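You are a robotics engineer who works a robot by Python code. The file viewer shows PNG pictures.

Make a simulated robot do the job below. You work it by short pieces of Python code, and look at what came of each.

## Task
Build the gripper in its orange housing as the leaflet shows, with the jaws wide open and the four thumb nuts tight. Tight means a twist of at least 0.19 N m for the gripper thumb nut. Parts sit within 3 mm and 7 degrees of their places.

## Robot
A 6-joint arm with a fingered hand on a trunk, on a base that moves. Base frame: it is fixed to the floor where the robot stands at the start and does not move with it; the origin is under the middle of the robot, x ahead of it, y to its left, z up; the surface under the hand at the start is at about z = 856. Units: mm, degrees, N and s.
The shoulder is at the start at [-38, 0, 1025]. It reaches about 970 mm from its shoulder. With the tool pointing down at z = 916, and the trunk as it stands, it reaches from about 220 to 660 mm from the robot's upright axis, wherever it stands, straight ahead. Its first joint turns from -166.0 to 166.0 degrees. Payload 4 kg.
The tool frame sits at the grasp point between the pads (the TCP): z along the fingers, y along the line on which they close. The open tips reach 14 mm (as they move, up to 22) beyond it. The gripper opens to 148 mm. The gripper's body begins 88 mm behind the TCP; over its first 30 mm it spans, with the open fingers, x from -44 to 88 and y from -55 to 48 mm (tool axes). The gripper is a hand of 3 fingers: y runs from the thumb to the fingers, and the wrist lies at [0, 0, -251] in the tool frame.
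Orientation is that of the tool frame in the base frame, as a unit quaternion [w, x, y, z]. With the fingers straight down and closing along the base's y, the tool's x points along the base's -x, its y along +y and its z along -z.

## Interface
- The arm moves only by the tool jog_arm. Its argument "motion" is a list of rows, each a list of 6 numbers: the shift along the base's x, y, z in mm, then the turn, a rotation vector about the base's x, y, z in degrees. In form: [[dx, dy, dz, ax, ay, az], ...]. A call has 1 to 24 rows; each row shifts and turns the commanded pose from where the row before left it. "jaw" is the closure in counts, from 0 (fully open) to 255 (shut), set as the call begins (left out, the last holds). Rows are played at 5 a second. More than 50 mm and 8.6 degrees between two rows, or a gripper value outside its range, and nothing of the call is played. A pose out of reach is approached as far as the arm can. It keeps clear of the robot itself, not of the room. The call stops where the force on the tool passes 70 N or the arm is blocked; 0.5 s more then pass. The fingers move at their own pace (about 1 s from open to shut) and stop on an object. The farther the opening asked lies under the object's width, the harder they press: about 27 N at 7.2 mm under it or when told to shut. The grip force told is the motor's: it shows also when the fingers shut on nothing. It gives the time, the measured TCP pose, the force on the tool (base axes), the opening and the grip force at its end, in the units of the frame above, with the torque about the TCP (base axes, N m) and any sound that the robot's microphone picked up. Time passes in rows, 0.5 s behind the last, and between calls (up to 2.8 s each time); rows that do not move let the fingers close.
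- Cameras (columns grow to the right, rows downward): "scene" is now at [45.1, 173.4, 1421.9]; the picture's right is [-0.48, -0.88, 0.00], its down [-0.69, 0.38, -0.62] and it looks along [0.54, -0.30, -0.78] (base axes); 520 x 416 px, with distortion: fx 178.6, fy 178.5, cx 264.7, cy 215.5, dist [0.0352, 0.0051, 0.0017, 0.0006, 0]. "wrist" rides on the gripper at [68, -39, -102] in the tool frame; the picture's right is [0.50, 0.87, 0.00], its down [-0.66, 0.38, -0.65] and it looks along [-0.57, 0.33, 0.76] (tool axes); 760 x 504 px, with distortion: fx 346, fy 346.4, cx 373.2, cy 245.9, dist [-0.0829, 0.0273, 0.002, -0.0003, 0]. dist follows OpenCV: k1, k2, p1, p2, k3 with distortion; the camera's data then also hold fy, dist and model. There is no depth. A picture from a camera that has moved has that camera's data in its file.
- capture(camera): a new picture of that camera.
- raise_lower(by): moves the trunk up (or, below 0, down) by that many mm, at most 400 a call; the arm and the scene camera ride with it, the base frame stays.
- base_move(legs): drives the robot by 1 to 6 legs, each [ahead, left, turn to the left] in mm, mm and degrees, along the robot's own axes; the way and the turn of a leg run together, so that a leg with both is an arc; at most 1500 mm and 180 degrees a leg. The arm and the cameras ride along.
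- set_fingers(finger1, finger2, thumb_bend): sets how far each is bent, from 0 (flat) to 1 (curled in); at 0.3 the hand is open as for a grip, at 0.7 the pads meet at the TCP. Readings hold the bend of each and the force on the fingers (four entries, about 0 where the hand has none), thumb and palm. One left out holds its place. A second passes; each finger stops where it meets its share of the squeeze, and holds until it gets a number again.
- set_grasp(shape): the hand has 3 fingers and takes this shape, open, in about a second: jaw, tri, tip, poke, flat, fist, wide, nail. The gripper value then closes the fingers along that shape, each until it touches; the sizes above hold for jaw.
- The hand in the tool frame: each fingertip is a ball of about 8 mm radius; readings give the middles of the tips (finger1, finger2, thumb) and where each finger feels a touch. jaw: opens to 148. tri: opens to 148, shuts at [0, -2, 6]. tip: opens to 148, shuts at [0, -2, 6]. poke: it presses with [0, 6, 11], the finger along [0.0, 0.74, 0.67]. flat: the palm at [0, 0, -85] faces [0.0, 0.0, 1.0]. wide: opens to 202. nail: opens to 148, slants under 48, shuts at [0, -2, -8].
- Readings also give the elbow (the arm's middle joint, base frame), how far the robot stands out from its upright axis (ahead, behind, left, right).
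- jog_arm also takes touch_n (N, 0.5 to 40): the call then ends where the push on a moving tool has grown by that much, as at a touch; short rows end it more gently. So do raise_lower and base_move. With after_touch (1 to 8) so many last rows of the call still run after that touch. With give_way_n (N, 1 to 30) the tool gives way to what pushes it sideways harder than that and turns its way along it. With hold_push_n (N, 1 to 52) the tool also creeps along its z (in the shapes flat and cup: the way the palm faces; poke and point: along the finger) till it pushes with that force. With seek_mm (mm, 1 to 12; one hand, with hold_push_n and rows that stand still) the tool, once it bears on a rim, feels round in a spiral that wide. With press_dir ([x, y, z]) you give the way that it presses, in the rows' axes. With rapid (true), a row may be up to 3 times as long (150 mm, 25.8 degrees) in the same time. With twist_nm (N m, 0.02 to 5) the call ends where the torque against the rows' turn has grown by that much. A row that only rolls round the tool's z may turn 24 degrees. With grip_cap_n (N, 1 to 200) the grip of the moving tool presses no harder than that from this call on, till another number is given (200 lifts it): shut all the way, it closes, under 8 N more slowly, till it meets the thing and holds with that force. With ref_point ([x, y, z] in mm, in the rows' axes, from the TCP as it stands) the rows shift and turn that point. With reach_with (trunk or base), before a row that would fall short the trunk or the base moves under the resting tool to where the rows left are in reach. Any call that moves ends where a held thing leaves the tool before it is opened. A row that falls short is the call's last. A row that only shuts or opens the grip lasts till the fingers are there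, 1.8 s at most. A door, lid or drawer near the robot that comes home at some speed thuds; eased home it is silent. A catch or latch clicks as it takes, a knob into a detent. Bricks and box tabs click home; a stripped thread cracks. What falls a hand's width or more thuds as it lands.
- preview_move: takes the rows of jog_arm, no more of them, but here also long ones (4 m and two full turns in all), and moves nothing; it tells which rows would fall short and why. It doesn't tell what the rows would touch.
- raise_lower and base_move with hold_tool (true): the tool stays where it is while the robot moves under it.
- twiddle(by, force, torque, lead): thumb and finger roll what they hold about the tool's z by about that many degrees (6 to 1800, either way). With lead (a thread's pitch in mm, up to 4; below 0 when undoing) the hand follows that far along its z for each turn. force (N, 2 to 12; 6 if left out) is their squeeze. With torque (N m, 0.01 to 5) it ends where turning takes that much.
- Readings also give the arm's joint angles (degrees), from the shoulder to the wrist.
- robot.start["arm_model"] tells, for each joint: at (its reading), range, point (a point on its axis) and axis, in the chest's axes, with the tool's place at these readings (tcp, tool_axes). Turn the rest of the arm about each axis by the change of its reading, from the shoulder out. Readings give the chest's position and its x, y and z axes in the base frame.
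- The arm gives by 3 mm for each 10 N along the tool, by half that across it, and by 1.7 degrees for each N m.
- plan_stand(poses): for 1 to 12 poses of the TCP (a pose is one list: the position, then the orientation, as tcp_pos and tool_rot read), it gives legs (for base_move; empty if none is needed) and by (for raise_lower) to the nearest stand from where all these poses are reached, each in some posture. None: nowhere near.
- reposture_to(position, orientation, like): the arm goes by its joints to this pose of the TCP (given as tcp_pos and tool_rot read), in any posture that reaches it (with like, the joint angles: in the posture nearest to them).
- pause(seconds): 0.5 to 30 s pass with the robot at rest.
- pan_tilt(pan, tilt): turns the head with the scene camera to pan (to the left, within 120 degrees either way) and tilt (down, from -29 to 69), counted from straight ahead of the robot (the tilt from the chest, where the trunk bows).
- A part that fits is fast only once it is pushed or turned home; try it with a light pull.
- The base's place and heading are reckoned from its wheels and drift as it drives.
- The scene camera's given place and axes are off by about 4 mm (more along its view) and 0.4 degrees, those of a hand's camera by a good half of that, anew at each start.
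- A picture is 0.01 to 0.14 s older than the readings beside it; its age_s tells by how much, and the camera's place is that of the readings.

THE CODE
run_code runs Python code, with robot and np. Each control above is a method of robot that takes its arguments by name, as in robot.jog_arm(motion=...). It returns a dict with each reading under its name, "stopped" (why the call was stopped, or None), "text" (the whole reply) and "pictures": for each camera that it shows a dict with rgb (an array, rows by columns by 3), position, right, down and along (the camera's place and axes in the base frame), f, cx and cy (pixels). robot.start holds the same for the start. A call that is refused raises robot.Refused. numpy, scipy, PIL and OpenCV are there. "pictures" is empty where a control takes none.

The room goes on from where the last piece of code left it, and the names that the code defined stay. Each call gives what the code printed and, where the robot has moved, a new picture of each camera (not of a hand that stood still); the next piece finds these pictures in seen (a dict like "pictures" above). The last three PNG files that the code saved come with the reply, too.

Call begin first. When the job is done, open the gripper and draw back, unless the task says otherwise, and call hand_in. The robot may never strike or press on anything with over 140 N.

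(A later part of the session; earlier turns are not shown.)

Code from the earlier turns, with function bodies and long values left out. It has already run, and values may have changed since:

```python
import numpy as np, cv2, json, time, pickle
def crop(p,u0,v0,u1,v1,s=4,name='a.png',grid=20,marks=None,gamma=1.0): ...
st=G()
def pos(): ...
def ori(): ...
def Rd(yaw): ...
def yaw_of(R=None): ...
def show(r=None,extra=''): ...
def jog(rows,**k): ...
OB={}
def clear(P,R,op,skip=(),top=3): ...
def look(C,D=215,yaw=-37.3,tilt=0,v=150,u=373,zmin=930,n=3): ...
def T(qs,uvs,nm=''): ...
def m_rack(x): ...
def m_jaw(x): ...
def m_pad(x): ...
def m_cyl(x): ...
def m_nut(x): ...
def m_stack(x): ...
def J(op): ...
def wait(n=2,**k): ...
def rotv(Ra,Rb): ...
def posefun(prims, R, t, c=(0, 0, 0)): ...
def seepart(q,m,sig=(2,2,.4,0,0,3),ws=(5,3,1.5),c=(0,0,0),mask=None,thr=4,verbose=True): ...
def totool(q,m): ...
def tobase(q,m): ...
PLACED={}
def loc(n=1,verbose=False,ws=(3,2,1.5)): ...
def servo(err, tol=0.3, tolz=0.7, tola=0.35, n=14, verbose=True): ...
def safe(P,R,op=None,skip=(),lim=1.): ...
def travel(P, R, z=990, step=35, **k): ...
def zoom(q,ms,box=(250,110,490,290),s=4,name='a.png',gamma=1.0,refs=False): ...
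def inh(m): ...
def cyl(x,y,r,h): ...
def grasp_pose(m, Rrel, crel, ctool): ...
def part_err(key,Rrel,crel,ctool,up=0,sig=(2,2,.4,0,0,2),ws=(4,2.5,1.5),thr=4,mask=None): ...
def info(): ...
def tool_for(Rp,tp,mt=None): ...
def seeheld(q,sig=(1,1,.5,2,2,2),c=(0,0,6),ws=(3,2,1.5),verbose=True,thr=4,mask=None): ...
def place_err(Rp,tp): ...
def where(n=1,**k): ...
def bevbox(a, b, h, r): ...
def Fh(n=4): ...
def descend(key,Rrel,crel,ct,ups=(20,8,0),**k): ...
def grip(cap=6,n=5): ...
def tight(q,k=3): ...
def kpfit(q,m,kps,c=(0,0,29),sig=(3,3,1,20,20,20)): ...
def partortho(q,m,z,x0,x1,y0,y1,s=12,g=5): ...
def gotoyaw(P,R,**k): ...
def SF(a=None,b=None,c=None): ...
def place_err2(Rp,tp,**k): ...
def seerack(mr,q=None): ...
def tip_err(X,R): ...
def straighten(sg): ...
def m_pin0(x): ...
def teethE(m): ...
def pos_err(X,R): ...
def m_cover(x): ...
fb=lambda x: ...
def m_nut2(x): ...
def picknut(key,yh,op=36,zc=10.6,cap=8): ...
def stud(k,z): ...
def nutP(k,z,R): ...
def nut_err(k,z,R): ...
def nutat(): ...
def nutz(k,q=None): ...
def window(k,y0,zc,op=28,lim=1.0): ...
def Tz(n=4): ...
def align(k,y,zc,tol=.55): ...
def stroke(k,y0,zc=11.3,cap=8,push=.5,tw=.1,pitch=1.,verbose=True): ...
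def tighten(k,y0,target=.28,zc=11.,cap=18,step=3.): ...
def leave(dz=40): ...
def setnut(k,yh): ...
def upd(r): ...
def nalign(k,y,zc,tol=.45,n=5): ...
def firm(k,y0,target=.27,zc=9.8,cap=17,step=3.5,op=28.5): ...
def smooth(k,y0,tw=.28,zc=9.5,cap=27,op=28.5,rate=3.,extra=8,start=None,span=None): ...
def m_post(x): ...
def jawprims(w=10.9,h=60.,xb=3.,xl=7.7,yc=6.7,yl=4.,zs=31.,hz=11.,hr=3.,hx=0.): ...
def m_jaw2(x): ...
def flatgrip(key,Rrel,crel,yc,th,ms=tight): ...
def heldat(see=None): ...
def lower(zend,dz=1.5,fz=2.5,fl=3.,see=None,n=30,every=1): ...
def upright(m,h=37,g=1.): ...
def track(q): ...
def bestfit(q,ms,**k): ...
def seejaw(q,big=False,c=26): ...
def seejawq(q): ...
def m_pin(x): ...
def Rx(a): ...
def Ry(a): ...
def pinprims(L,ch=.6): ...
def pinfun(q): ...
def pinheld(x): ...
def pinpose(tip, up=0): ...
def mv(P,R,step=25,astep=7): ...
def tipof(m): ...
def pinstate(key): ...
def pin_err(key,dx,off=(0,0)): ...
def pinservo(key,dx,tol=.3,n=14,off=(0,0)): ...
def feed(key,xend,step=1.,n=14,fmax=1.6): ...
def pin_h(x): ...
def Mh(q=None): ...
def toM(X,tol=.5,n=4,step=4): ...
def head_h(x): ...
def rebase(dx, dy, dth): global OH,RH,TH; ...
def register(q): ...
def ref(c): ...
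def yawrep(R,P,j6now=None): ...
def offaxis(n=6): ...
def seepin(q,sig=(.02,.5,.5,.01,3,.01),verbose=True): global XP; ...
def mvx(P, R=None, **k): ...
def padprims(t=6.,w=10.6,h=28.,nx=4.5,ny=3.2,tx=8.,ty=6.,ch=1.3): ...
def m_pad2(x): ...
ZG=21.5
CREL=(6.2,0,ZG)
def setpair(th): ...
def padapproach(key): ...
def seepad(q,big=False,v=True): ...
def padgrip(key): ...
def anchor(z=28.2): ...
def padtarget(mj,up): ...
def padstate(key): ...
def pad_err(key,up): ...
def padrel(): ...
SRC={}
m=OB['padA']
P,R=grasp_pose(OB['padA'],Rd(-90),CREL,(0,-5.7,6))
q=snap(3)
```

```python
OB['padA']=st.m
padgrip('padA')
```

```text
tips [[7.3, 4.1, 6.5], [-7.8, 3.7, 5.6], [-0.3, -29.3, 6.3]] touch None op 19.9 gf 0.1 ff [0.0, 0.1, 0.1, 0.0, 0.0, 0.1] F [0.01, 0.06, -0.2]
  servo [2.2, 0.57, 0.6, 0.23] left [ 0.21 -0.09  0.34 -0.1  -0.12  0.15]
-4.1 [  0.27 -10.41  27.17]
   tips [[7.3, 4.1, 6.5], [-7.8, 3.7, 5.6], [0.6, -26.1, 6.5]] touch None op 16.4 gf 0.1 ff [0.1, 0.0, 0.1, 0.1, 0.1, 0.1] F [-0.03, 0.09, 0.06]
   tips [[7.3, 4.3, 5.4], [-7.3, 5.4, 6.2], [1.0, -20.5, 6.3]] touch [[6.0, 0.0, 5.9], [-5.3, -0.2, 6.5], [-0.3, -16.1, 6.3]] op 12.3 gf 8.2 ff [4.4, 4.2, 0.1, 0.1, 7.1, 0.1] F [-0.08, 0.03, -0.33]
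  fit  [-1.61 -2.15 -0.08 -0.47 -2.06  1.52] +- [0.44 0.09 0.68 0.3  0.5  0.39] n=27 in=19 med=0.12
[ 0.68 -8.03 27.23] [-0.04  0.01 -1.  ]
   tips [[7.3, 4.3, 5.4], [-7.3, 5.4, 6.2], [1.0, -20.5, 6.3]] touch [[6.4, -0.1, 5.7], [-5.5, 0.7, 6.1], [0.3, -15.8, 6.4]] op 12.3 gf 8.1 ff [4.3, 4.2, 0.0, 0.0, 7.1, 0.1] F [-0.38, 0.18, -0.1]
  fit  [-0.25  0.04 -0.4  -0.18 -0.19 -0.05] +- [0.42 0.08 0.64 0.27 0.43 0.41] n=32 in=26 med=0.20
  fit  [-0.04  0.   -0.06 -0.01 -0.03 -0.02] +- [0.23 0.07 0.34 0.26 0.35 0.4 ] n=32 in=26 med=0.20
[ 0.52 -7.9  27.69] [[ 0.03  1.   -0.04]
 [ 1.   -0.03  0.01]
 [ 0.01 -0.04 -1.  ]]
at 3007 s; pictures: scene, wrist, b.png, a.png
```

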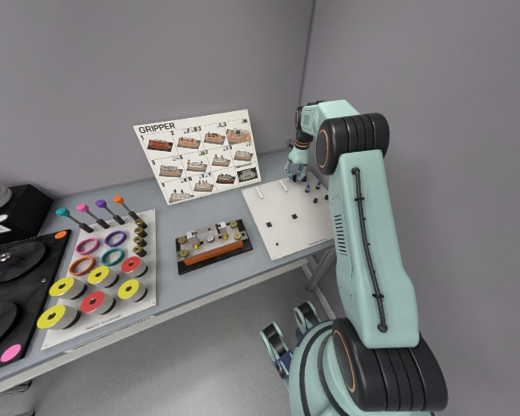

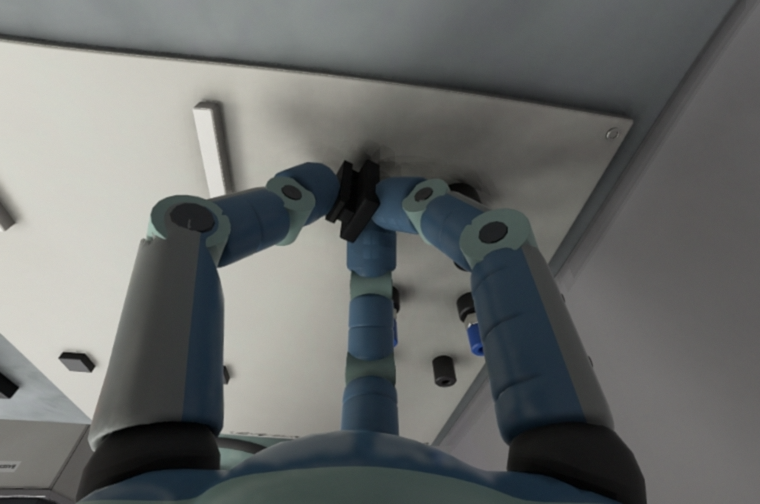

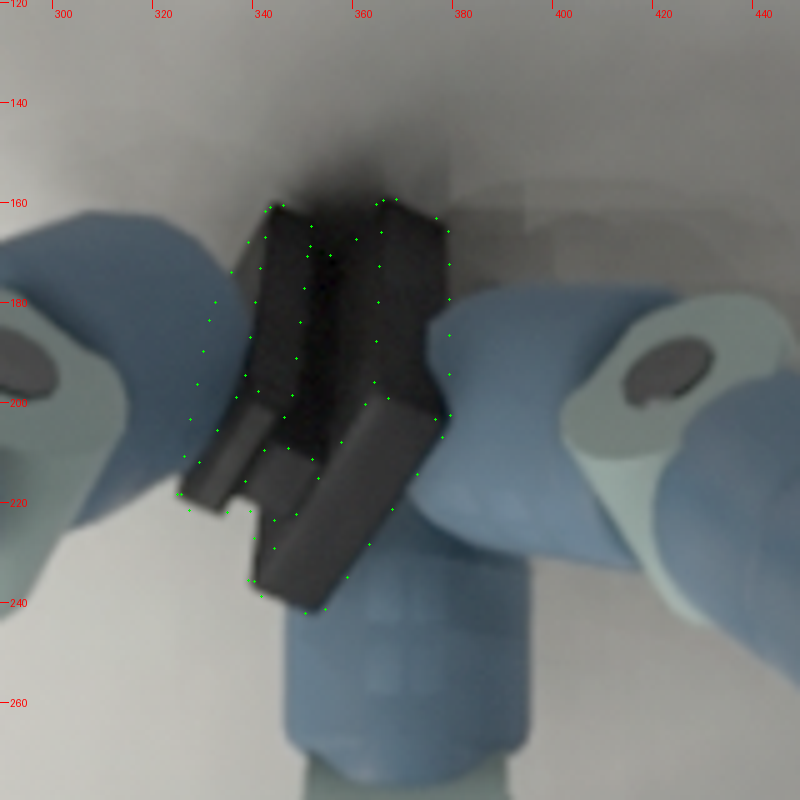

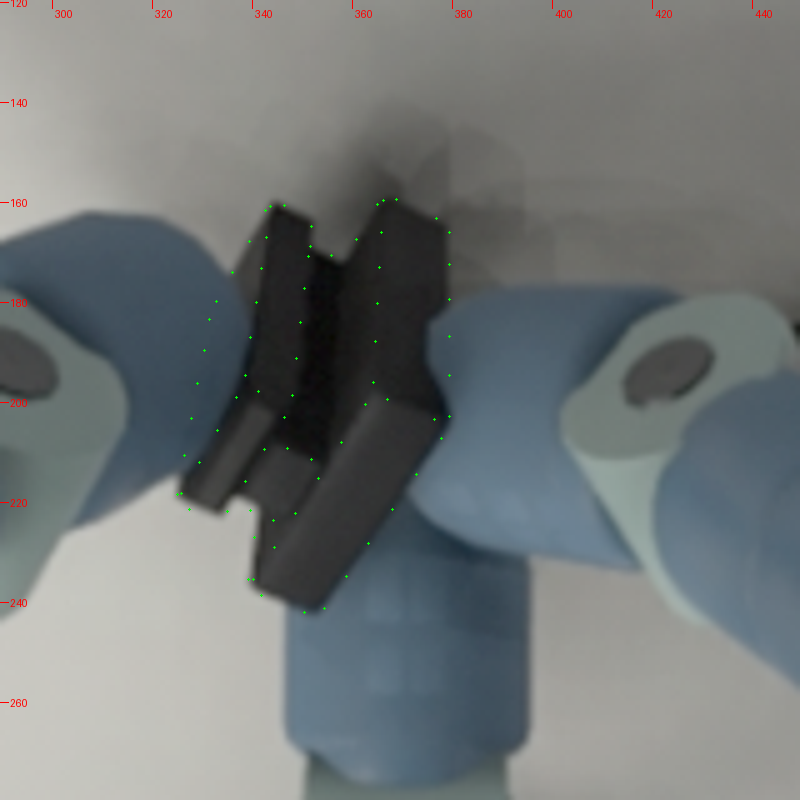

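```python
mvx(pos()+[0,0,25],None,step=6); wait(1)
h0=st.held
for i in range(2):
    q=snap(3); st.held=h0; m=seeheld(q,sig=(3,3,3,5,5,5),c=(0,0,14),ws=(3,2,1.5),mask=tight(q),thr=4); print(st.held[2],rotv(st.held[1],h0[1]))
mvx([pos()[0],pos()[1],1025],None,step=15); wait(1); info()
q=snap(3); st.held=h0; m=seeheld(q,sig=(3,3,3,5,5,5),c=(0,0,14),ws=(3,2,1.5),mask=tight(q),thr=4); print(st.held[2],rotv(st.held[1],h0[1]))
zoom(q,[m],box=(290,120,450,280),s=5,gamma=.6)
st.az=27.8; anchor(st.az)
Rp,tp=padtarget(PLACED['jawL'],14); P,R=tool_for(Rp,tp); print(P,yawrep(R,P),R[:,2],clear(P,R,(1,1,25),top=5))
print(clear(P-[0,0,26],R,(1,1,44),top=5))
```

```text
fit  [-0.72  0.14 -1.1  -0.17 -0.19 -0.48] +- [0.42 0.08 0.7  0.28 0.47 0.48] n=32 in=22 med=0.16
[-0.1  -7.64 28.79] [-0.05  0.25  0.48]
  fit  [-0.68  0.13 -1.05 -0.14 -0.1  -0.45] +- [0.42 0.08 0.69 0.28 0.47 0.48] n=32 in=23 med=0.17
[-0.09 -7.65 28.74] [-0.07  0.15  0.45]
   tips [[7.3, 4.3, 5.4], [-7.3, 5.4, 6.2], [1.0, -20.5, 6.3]] touch [[5.6, 0.0, 5.0], [-6.7, -0.3, 5.2], [0.5, -15.1, 6.3]] op 12.3 gf 7.9 ff [4.3, 4.2, 0.1, 0.1, 7.1, 0.0] F [-0.08, -0.07, 0.26]
  fit  [-0.61  0.11 -0.94 -0.11  0.   -0.44] +- [0.45 0.08 0.75 0.27 0.48 0.47] n=33 in=24 med=0.18
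[-0.04 -7.66 28.63] [-0.1   0.05  0.44]
[ 405.34  213.4  1012.44] (-186.51863564048907, np.float64(122.05264016106608)) [-0.05 -0.   -1.  ] [('jawL', 27.7), ('padR', 55.0), ('jawR', 60.0), ('rackL', 68.7), ('pinL', 72.1)]
[('jawL', 1.6), ('padR', 40.9), ('rackL', 42.7), ('jawR', 46.9), ('pinL', 47.2)]
at 3011 s; pictures: scene, wrist, a.png
```

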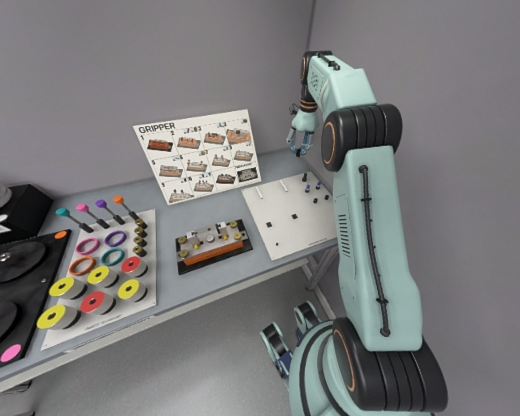

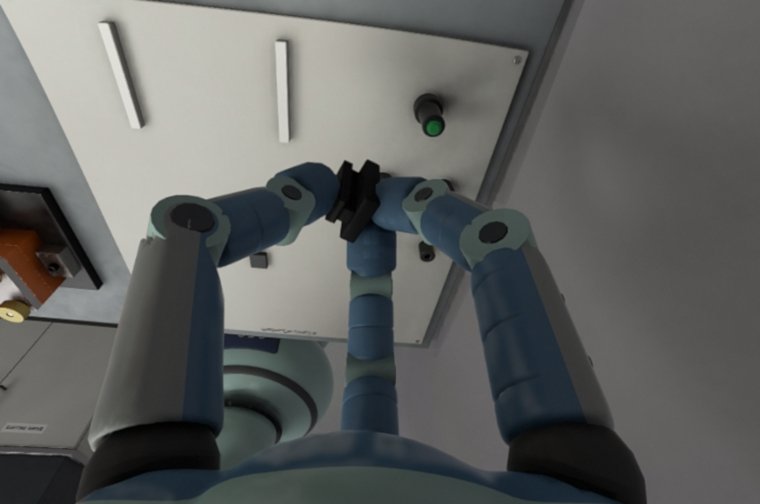

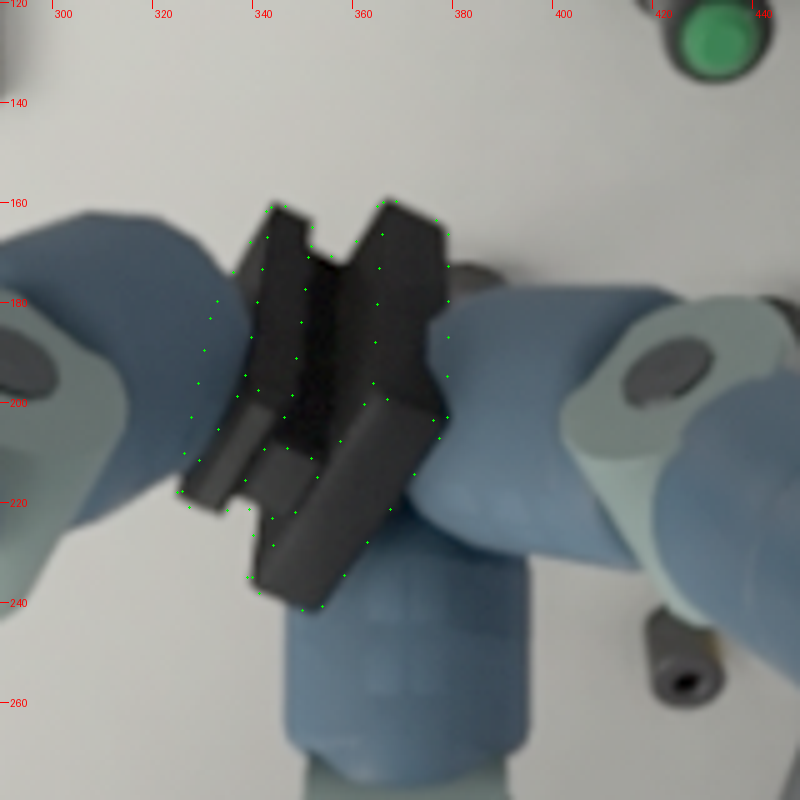

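```python
st.az=28.5; anchor(st.az)
Rp,tp=padtarget(PLACED['jawL'],14); P,R=tool_for(Rp,tp)
r=gotoyaw(np.array([P[0],P[1],1028]),R,step=25,astep=5); show()
assert not r['stopped']
mvx(P,R,step=6); wait(1)
m,mj=padstate('jawL'); print(padrel(), mj[2]-PLACED['jawL'][2], st.q.get('fit'))
zoom(st.q,[m,mj],box=(290,100,450,260),s=5,gamma=.6)
```

```text
t=3016 P [405.5, 212.4, 1030.4] yaw 173.3 z [-0.048, -0.005, -0.999] F [0.2, -0.2, 1.2] T [-0.01, 0.02, -0.01] op 12.6 gf 7.8 ff [4.3, 4.1, 0.0, 0.0, 7.0, 0.1]  
rel [ 1.07 -0.25 12.21] rot [-0.97 -0.34 -0.91] [-0.13 -0.34 -0.01] (158, 110, 0.30416627386649053)
at 3017 s; pictures: scene, wrist, a.png
```

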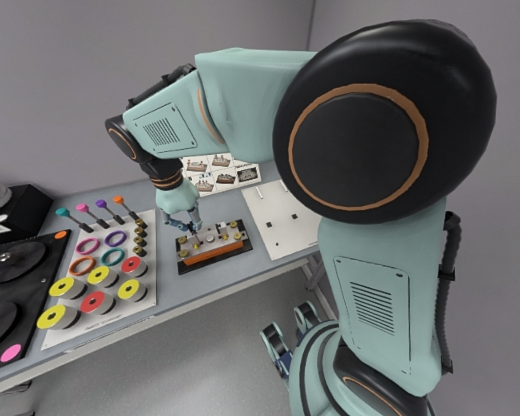

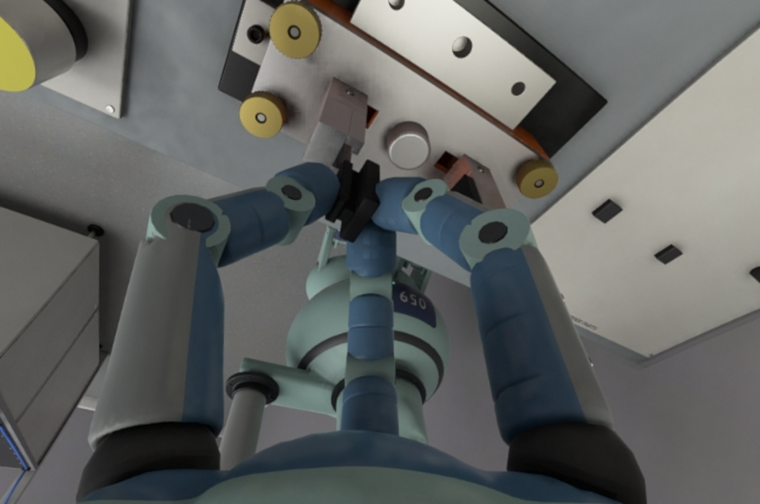

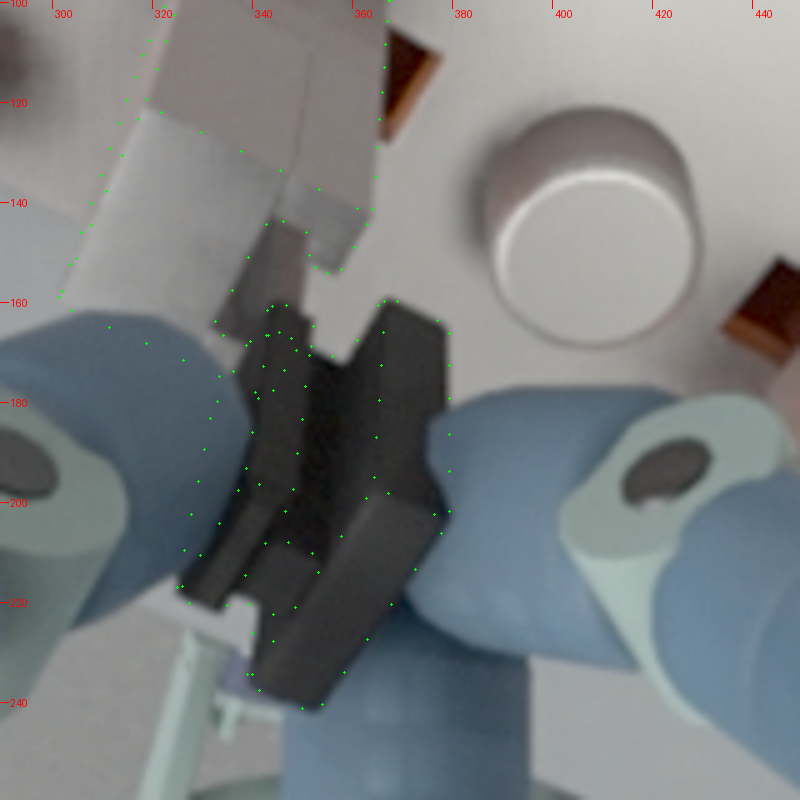

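```python
PLACED['jawL']=mj; OB['jawL']=mj
servo(pad_err('jawL',7),tol=.5,tolz=1,tola=.7,n=6); print(padrel())
servo(pad_err('jawL',2.2),tol=.3,tolz=.7,tola=.7); print(padrel(),st.held[2]); info()
zoom(st.q,[st.m,st.mj],box=(290,100,450,260),s=5,gamma=.6)
```

```text
servo [0.96, 0.29, 1.02, 0.41] left [ 0.35  0.23 -0.1  -0.41 -0.33  0.35]
rel [ 0.06 -0.46  7.15] rot [-0.37  0.38 -0.35]
  servo [0.46, 0.25] left [-0.16  0.19 -0.34 -0.11  0.05  0.11]
rel [0.12 0.21 2.56] rot [ 0.03  0.12 -0.11] [ 0.05 -7.79 28.51]
   tips [[7.3, 4.3, 5.4], [-7.3, 5.4, 6.2], [1.0, -20.5, 6.3]] touch [[5.3, -0.1, 6.2], [-4.9, 0.0, 6.1], [0.4, -16.0, 6.1]] op 12.6 gf 7.6 ff [4.4, 4.1, 0.0, 0.0, 7.0, 0.0] F [0.8, 0.0, -0.4]
at 3019 s; pictures: scene, wrist, a.png
```

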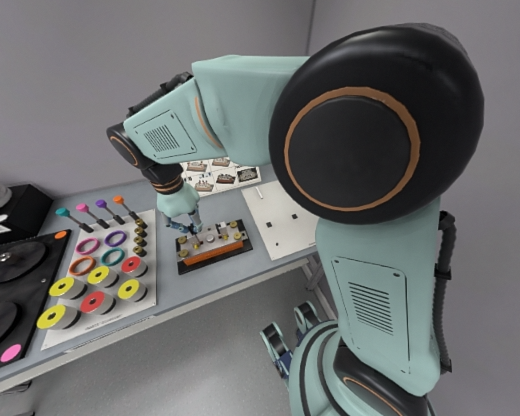

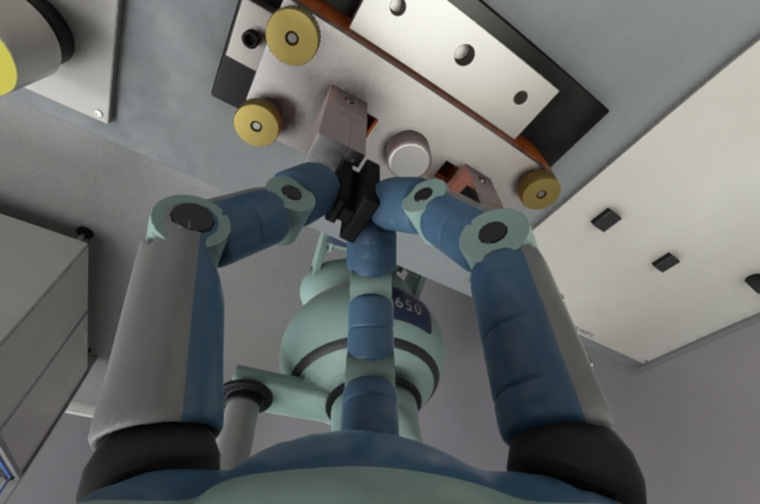

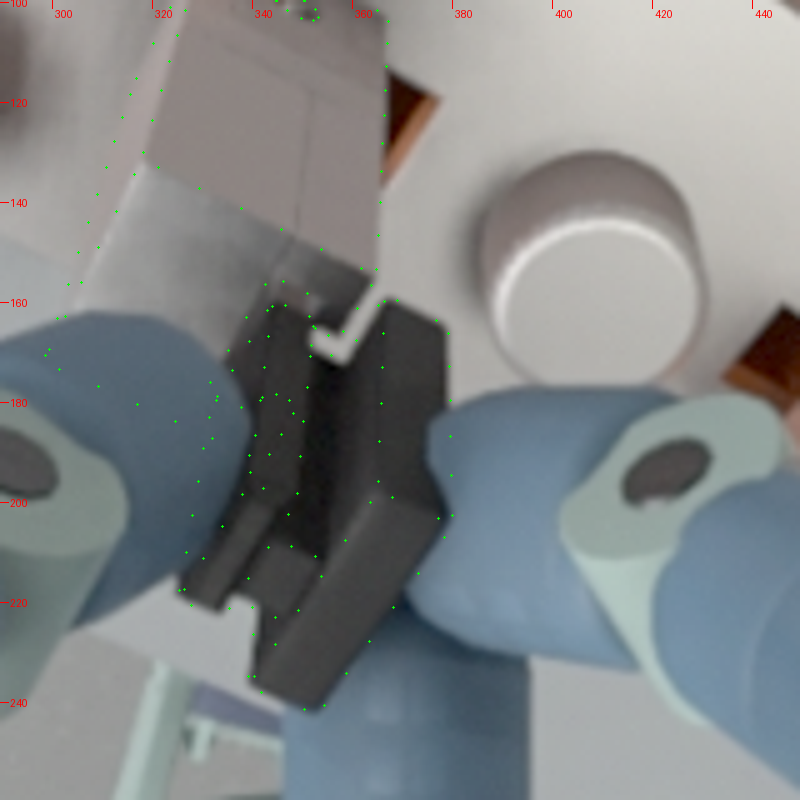

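```python
r=jog([[0,0,-1.3]]*4+[[0,0,-2.3]]*3,touch_n=2); show(); info()
m,mj=padstate('jawL'); print(padrel(),st.held[2])
zoom(st.q,[st.m,st.mj],box=(290,100,450,260),s=5,gamma=.6)
```

```text
NEW stopped in row 5 the force on the tool changed by as much as was asked; the commanded pose now lies on the row's line, as far along as the tool got t 3020.9
 t=3021 P [406.0, 214.1, 997.9] yaw 174.2 z [-0.035, -0.012, -0.999] F [-0.4, -0.3, 0.3] T [0.02, 0.01, 0.01] op 9.6 gf 6.3 ff [3.6, 3.0, 0.0, 0.0, 5.7, 0.0] STOP:stopped in row 5: the force on the tool changed by as much as was asked; the commanded pose now lies on the row's line, as far along as the tool got 
   tips [[7.0, 3.6, 5.0], [-5.8, 3.6, 7.1], [0.2, -19.8, 5.4]] touch [[5.9, 0.2, 6.8], [-6.1, -1.3, 6.0], [-0.2, -16.0, 6.0]] op 9.6 gf 6.3 ff [3.6, 3.0, 0.0, 0.0, 5.7, 0.0] F [-0.4, -0.3, 0.3]
rel [-0.5   0.12 -1.35] rot [ 1.31  0.44 -0.24] [ 0.02 -7.93 28.48]
at 3021 s; pictures: scene, wrist, a.png
```

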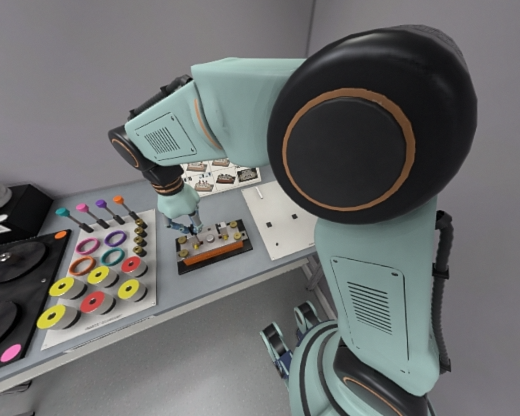

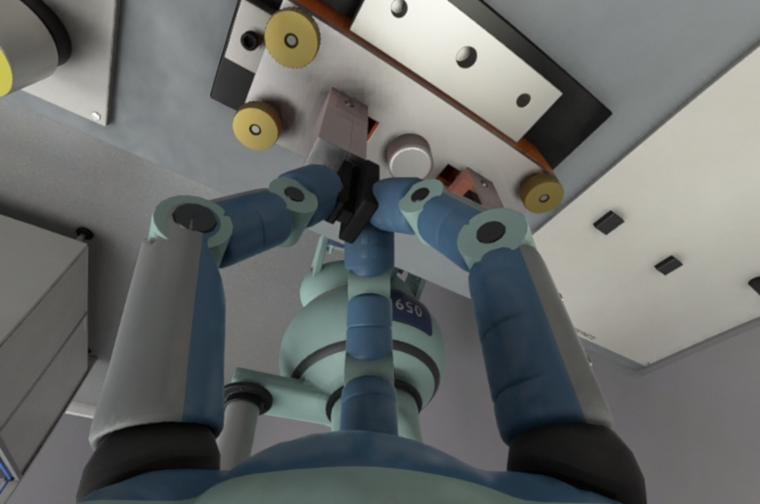

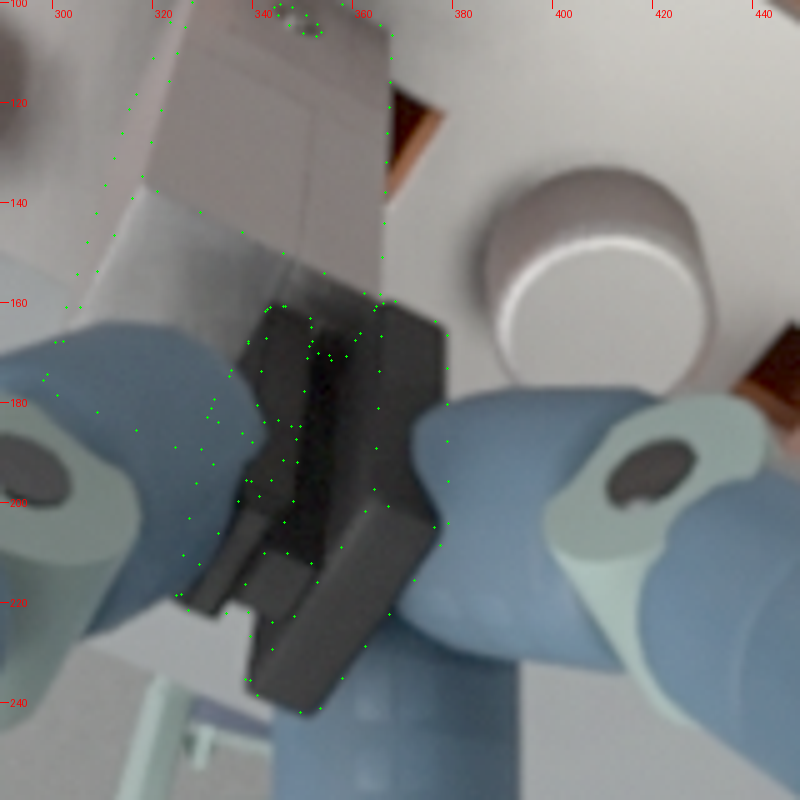

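```python
r=jog([[0,0,2]]*2+[[0]*6]); show(); info()
m,mj=padstate('jawL'); m,mj=padstate('jawL'); print(padrel(),st.held[2])
h0=st.held
q=snap(3); m=seeheld(q,sig=(3,3,3,5,5,5),c=(0,0,14),ws=(3,2,1.5),mask=tight(q),thr=3); print(st.held[2],rotv(st.held[1],h0[1]))
zoom(q,[m],box=(290,100,450,260),s=5,gamma=.6)
st.held=h0
```

```text
t=3022 P [406.9, 214.6, 1002.0] yaw 174.0 z [-0.035, -0.012, -0.999] F [0.2, -1.0, -0.5] T [0.0, 0.01, 0.02] op 9.6 gf 5.8 ff [3.5, 3.0, 0.0, 0.0, 5.6, 0.0]  
   tips [[6.7, 3.4, 5.8], [-5.8, 3.6, 7.1], [0.2, -19.8, 5.4]] touch [[5.5, -0.8, 7.1], [-5.9, -1.1, 5.9], [0.4, -15.6, 6.3]] op 9.6 gf 5.8 ff [3.5, 3.0, 0.0, 0.0, 5.6, 0.0] F [0.2, -1.0, -0.5]
rel [-0.9  -0.73  2.15] rot [ 0.95 -0.12  0.28] [-0.02 -8.02 28.51]
  fit  [-0.19 -0.2  -0.24  0.76 -0.23 -0.55] +- [0.4  0.15 0.62 0.35 0.44 0.47] n=32 in=21 med=0.26
[-0.14 -7.99 28.74] [0.8  0.14 0.52]
at 3022 s; pictures: scene, wrist, a.png
```

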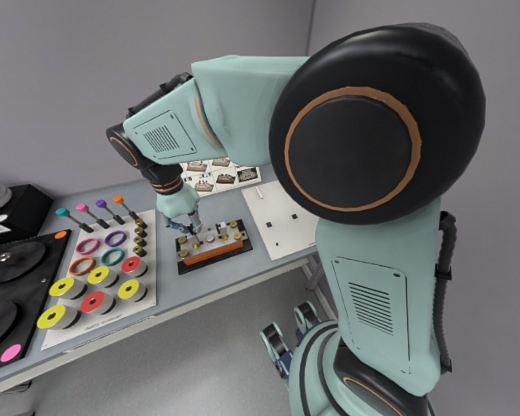

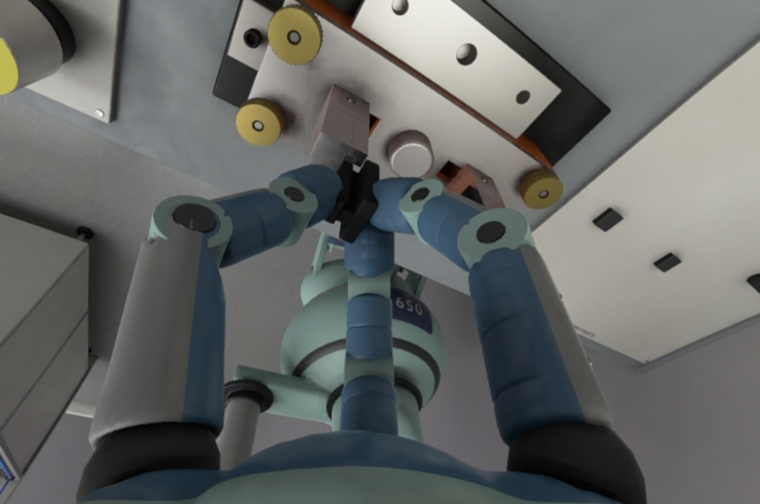

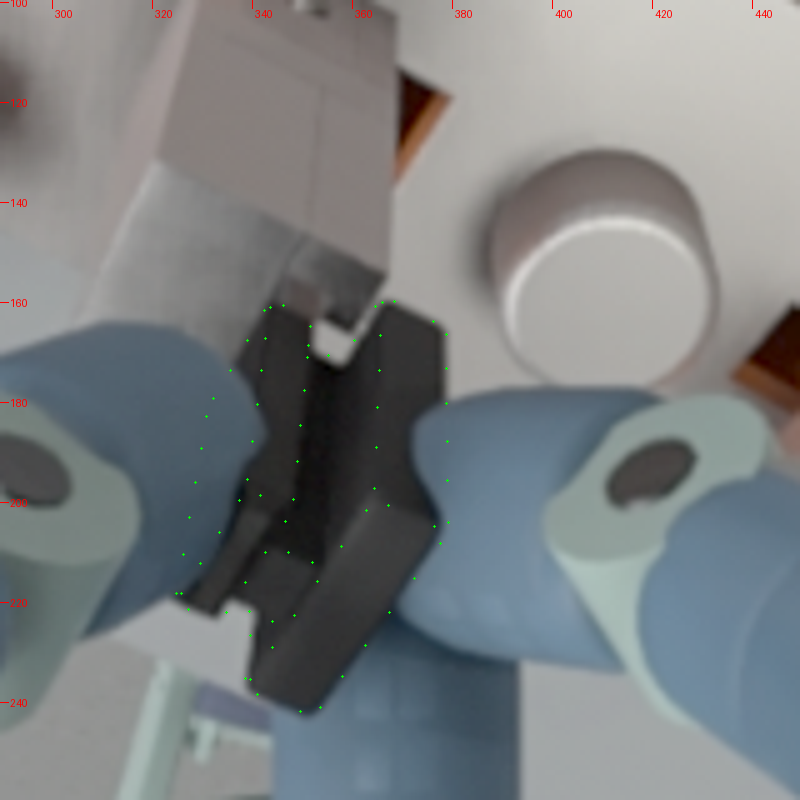

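```python
st.az=28.6
servo(pad_err('jawL',1.2),tol=.25,tolz=.6,tola=.7,n=16); print(padrel(),st.held[2]); info()
e=st.mj[1].T@(st.m[2]-st.mj[2])-[11.58,0,60]
if np.hypot(*e[:2])<.4:
    r=jog([[0,0,-1.1]]*4+[[0,0,-2.2]]*3,touch_n=2); show(); info()
m,mj=padstate('jawL'); print(padrel(),st.held[2])
zoom(st.q,[st.m,st.mj],box=(290,100,450,260),s=5,gamma=.6)
```

```text
servo [1.51, 0.7, 0.89, 0.7, 0.62, 0.42, 1.07, 0.82, 1.02, 0.09, 1.04, 0.49, 0.55, 0.57, 0.56, 0.2] left [ 0.07  0.19  0.05 -0.32  0.12 -0.01]
rel [ 0.03 -0.    1.19] rot [0.09 0.33 0.01] [-0.15 -7.95 28.6 ]
   tips [[6.7, 3.4, 5.8], [-5.7, 4.0, 5.3], [0.2, -19.8, 5.4]] touch [[6.1, -0.6, 7.2], [-5.4, -0.4, 5.3], [1.0, -15.8, 6.1]] op 9.6 gf 5.8 ff [3.5, 3.0, 0.0, 0.1, 5.7, 0.0] F [0.0, 0.7, -1.1]
   NEW stopped in row 6 the force on the tool changed by as much as was asked; the commanded pose now lies on the row's line, as far along as the tool got t 3030.7
 t=3031 P [407.3, 214.1, 997.3] yaw 174.5 z [-0.055, -0.019, -0.998] F [0.0, -0.6, 0.2] T [-0.01, -0.02, -0.01] op 7.7 gf 5.5 ff [3.0, 2.7, 0.0, 0.0, 5.2, 0.1] STOP:stopped in row 6: the force on the tool changed by as much as was asked; the commanded pose now lies on the row's line, as far along as the tool got 
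   tips [[6.2, 3.4, 4.7], [-6.2, 2.9, 5.5], [0.4, -19.4, 5.5]] touch [[6.1, -1.2, 8.8], [-5.4, -0.9, 9.8], [0.4, -16.2, 4.4]] op 7.7 gf 5.5 ff [3.0, 2.7, 0.0, 0.0, 5.2, 0.1] F [0.0, -0.6, 0.2]
rel [-0.61  0.58 -2.07] rot [2.2  3.62 1.7 ] [ 0.32 -8.94 28.52]
at 3031 s; pictures: scene, wrist, a.png
```

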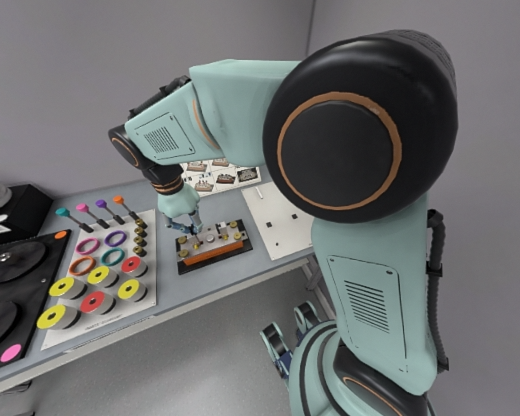

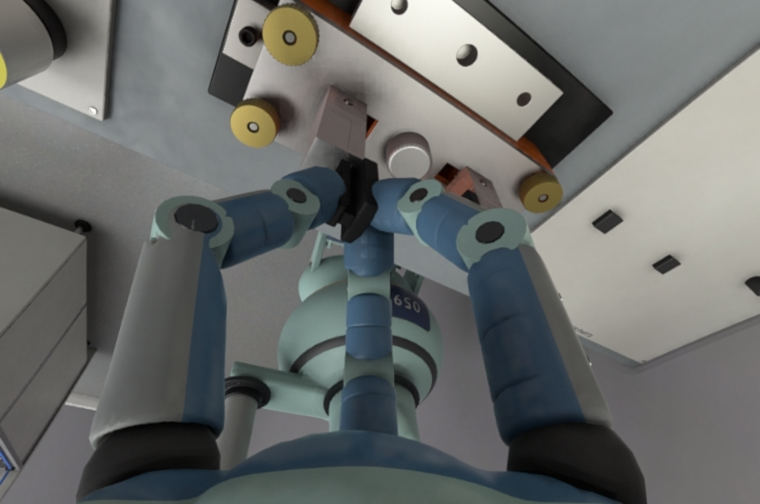

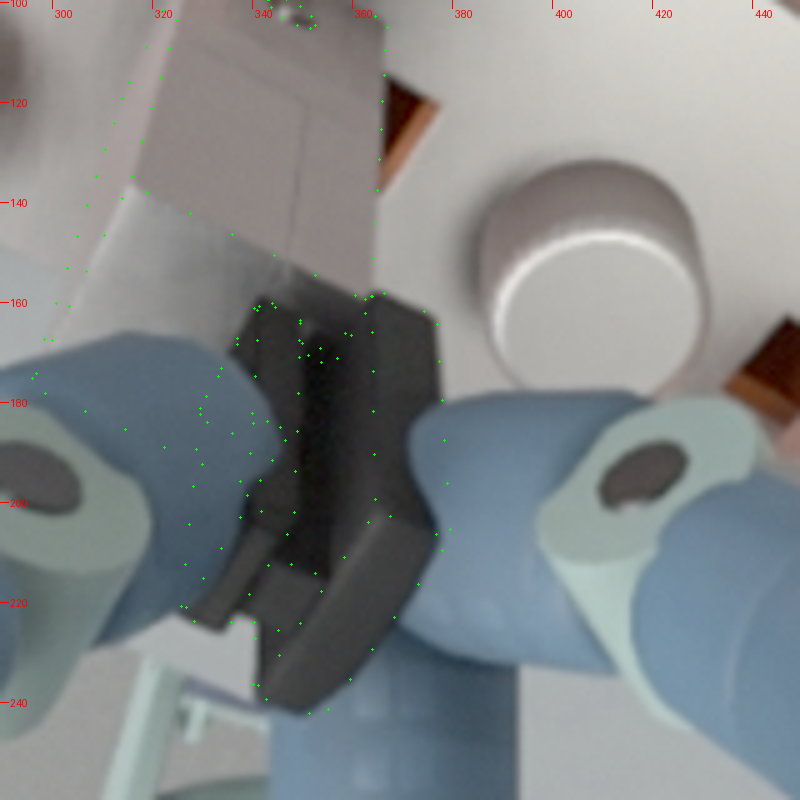

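```python
r=jog([[0,0,2]]*3+[[0]*6]); show(); info()
h0=st.held
for i in range(2):
    q=snap(3); m=seeheld(q,sig=(3,3,3,5,5,5),c=(0,0,14),ws=(4,3,2,1.5),mask=tight(q),thr=3); print(st.held[2],rotv(st.held[1],h0[1]))
st.az=st.held[2][2]
m,mj=padstate('jawL'); print(padrel(),st.held[2],mj[2]-PLACED['jawL'][2],rotv(mj[1],PLACED['jawL'][1]))
zoom(st.q,[m,mj],box=(290,100,450,260),s=5,gamma=.6)
crop(q,300,120,400,250,s=8,gamma=.5,name='b.png')
```

```text
t=3032 P [408.4, 214.7, 1003.1] yaw 174.5 z [-0.055, -0.017, -0.998] F [0.1, -0.5, -0.2] T [-0.02, -0.01, -0.03] op 7.7 gf 5.5 ff [3.0, 2.7, 0.0, 0.0, 5.2, 0.0]  
   tips [[6.2, 3.4, 4.7], [-6.2, 2.9, 5.5], [0.4, -19.4, 5.5]] touch [[6.1, -1.1, 9.6], [-6.1, -0.6, 10.1], [-0.1, -15.7, 6.0]] op 7.7 gf 5.5 ff [3.0, 2.7, 0.0, 0.0, 5.2, 0.0] F [0.1, -0.5, -0.2]
  fit  [ 0.39  0.09  0.64 -0.29  0.53  0.12] +- [0.47 0.17 0.74 0.33 0.43 0.44] n=31 in=20 med=0.24
[ 0.55 -8.97 27.88] [-0.35 -0.5  -0.11]
  fit  [ 0.16  0.07  0.24  0.03  0.13 -0.04] +- [0.46 0.17 0.71 0.32 0.43 0.42] n=34 in=22 med=0.30
[ 0.65 -9.05 27.63] [-0.32 -0.64 -0.08]
rel [-0.79  1.05  5.15] rot [1.71 3.16 1.77] [ 0.67 -9.02 27.63] [ 0.14  0.01 -0.  ] [-0.01 -0.12 -0.3 ]
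at 3032 s; pictures: scene, wrist, a.png, b.png
```

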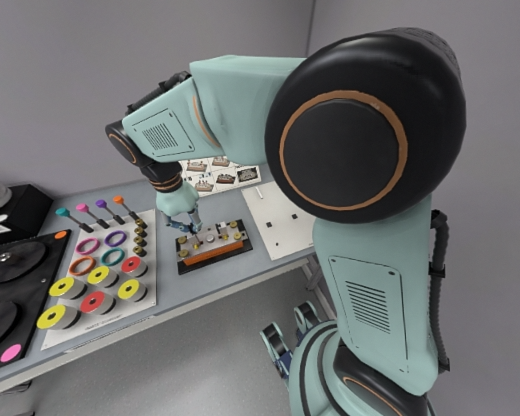

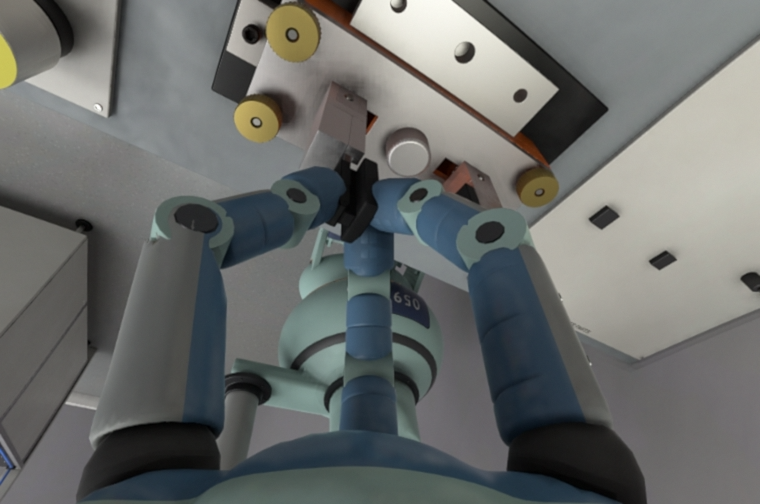

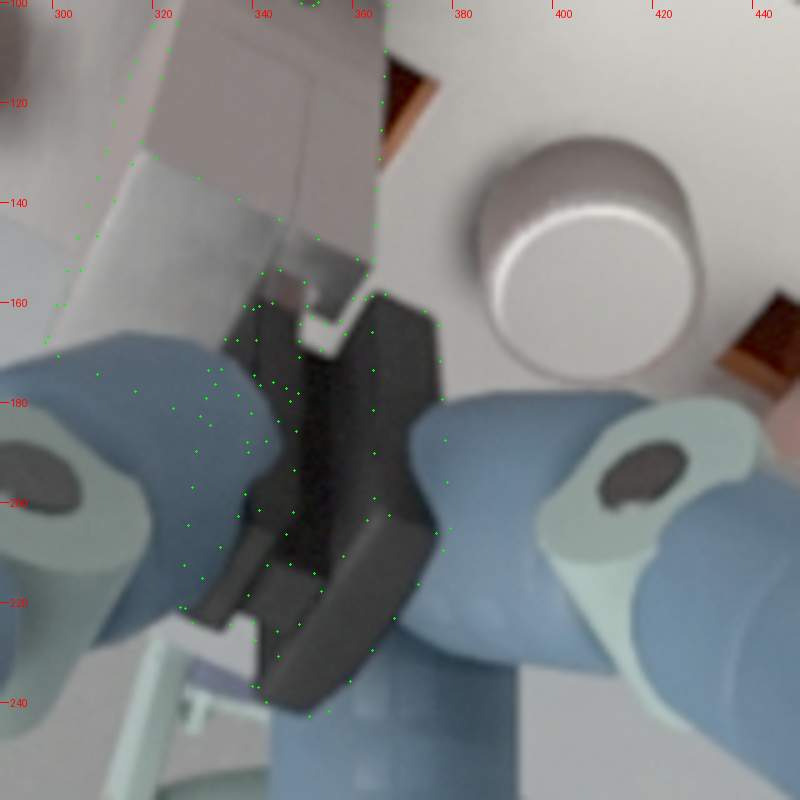

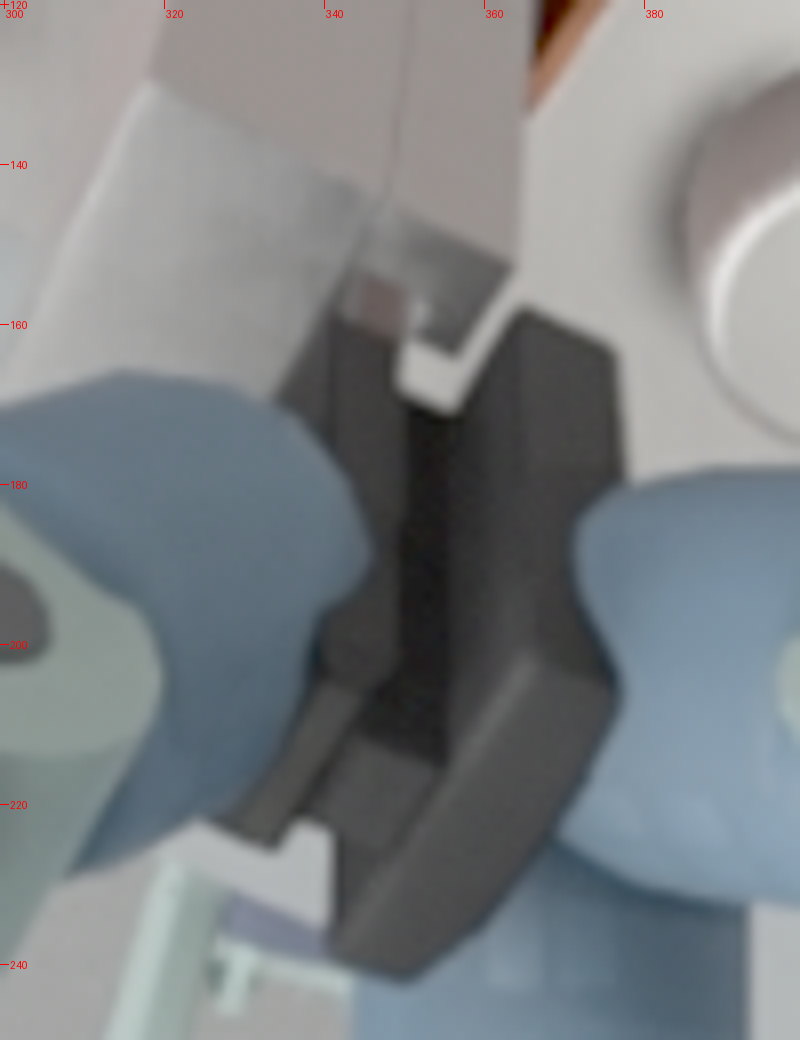

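```python
st.az=27.85; anchor(st.az)
def relv():
    m,mj=st.m,st.mj; return mj[1].T@(m[2]-mj[2])-[11.58,0,60]
servo(pad_err('jawL',14),tol=.6,tolz=1,tola=.6,n=6); print(padrel())
for rep in range(2):
    for i in range(6):
        p0=pos(); e0=relv(); jog([[0,0,-1.5]]); padstate('jawL'); print(' ',relv(),relv()-e0,'enc',PLACED['jawL'][1].T@(pos()-p0))
    servo(pad_err('jawL',14),tol=.6,tolz=1,tola=.6,n=4); print(padrel())
print(st.r['joint angles'],st.r['chest position'])
```

```text
servo [0.82, 0.34] left [ 0.05 -0.34 -0.2  -0.42  0.15  0.01]
rel [-0.55 -0.03 14.25] rot [ 0.11  0.44 -0.01]
  [-0.53 -0.32 12.57] [ 0.01 -0.29 -1.68] enc [ 0.64 -0.54 -1.31]
  [-0.44 -0.29 10.87] [ 0.1   0.03 -1.7 ] enc [ 1.08  0.2  -1.8 ]
  [-0.36 -0.41  9.52] [ 0.07 -0.12 -1.35] enc [-0.03 -0.89 -2.2 ]
  [-0.42 -0.21  7.64] [-0.06  0.2  -1.88] enc [-0.71  0.04 -0.6 ]
  [-0.42 -0.28  5.96] [ 0.   -0.07 -1.68] enc [ 0.02  0.91 -1.5 ]
  [-0.39 -0.29  4.65] [ 0.03 -0.01 -1.31] enc [-0.67 -0.54 -3.1 ]
  servo [0.43, 0.68, 1.07, 0.91] left [ 0.05 -0.91 -0.01 -0.3  -0.04  0.09]
rel [-1.05 -0.16 14.05] rot [-0.07  0.3  -0.09]
  [-0.36 -0.39 12.31] [ 0.69 -0.22 -1.74] enc [ 0.1  -1.19 -0.91]
  [-0.66 -0.28 11.38] [-0.3   0.1  -0.94] enc [ 0.7  -1.14 -1.21]
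  [-0.61 -0.39  9.78] [ 0.05 -0.11 -1.59] enc [ 0.36  0.44 -1.4 ]
  [-0.09  0.6   8.28] [ 0.53  1.   -1.51] enc [-0.36  1.78 -1.89]
  [-0.11  0.7   6.49] [-0.03  0.09 -1.79] enc [ 0.43  0.75 -1.4 ]
  [-0.12  0.71  5.05] [-0.01  0.01 -1.44] enc [-0.43 -0.93 -1.6 ]
  servo [0.67, 0.2] left [-0.16  0.12 -0.21  0.02 -0.16 -0.09]
rel [ 0.12  0.08 14.21] rot [-0.15 -0.04  0.09]
[-29.0, 14.4, 0.0, 87.2, -6.7, 76.1, 128.5] [-65.2, 1.9, 1030.7]
at 3041 s; pictures: scene, wrist
```

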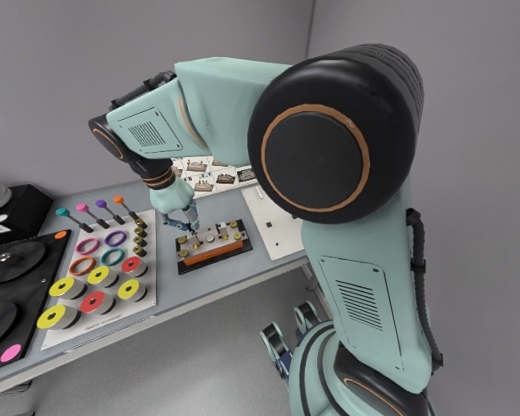

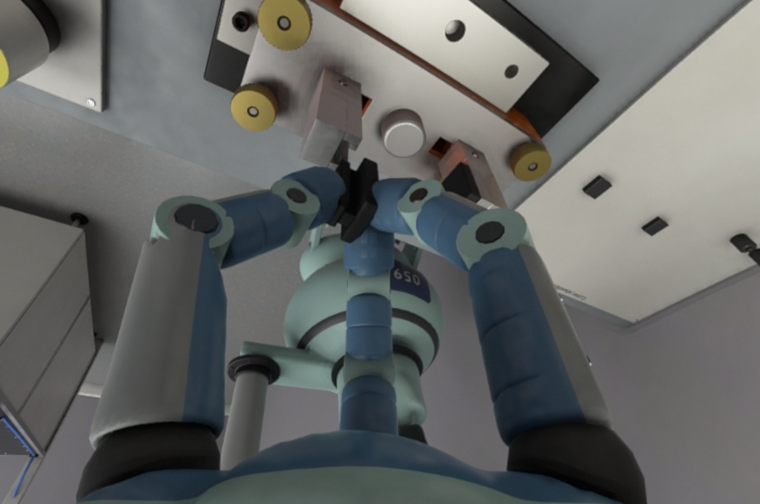

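```python
open('lib29.py','w').write('''
def relv():
    m,mj=st.m,st.mj; return mj[1].T@(m[2]-mj[2])-[11.58,0,60]
def creep_in(state,rel,Rf,bias=(0,0),ztop=4.,zlow=.9,tol=.22,n=40,rotf=None):
    # pure descents at the end; go back up where the line is lost
    log=[]; pure=False
    for i in range(n):
        state(); e=rel()-np.r_[bias,0]; log.append(tuple(np.round(e,2)))
        lat=np.hypot(*e[:2])
        if lat<tol*(1+i/60.):
            if e[2]<zlow and pure: print('  lined up after',i,e); return True
            if e[2]<zlow: d=np.array([0,0,2.]); pure=False
            else: d=np.array([0,0,-min(1.5,max(.6,e[2]-zlow+.35))]); pure=True
        else:
            dz=-.6 if e[2]>2.2 else ztop-e[2]
            d=np.r_[-.8*e[:2],dz]; pure=False
        r=jog([Rf@d])
        if r['stopped']: show(); break
    print(log[-8:]); return False
''')
exec(open('lib29.py').read())
servo(pad_err('jawL',6),tol=.5,tolz=1,tola=.5,n=6); print(padrel())
ok=creep_in(lambda:padstate('jawL'),relv,PLACED['jawL'][1],bias=(.05,-.1)); print(ok,padrel(),st.held[2]); info()
zoom(st.q,[st.m,st.mj],box=(310,130,390,210),s=10,gamma=.5)
```

```text
servo [0.24, 0.74, 0.43] left [-0.08 -0.43 -0.3   0.    0.22  0.03]
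rel [-0.44  0.15  6.3 ] rot [ 0.22  0.02 -0.03]
  lined up after 9 [-0.   -0.15  0.65]
True rel [ 0.05 -0.25  0.65] rot [0.79 0.11 0.41] [ 0.55 -9.04 27.84]
   tips [[6.2, 3.4, 4.7], [-6.2, 2.9, 5.5], [0.4, -19.4, 5.5]] touch [[5.7, -0.3, 9.7], [-6.4, -1.1, 8.4], [-0.3, -15.5, 6.0]] op 7.7 gf 5.2 ff [2.9, 2.8, 0.0, 0.1, 5.1, 0.0] F [-0.3, 0.4, -0.2]
at 3048 s; pictures: scene, wrist, a.png
```

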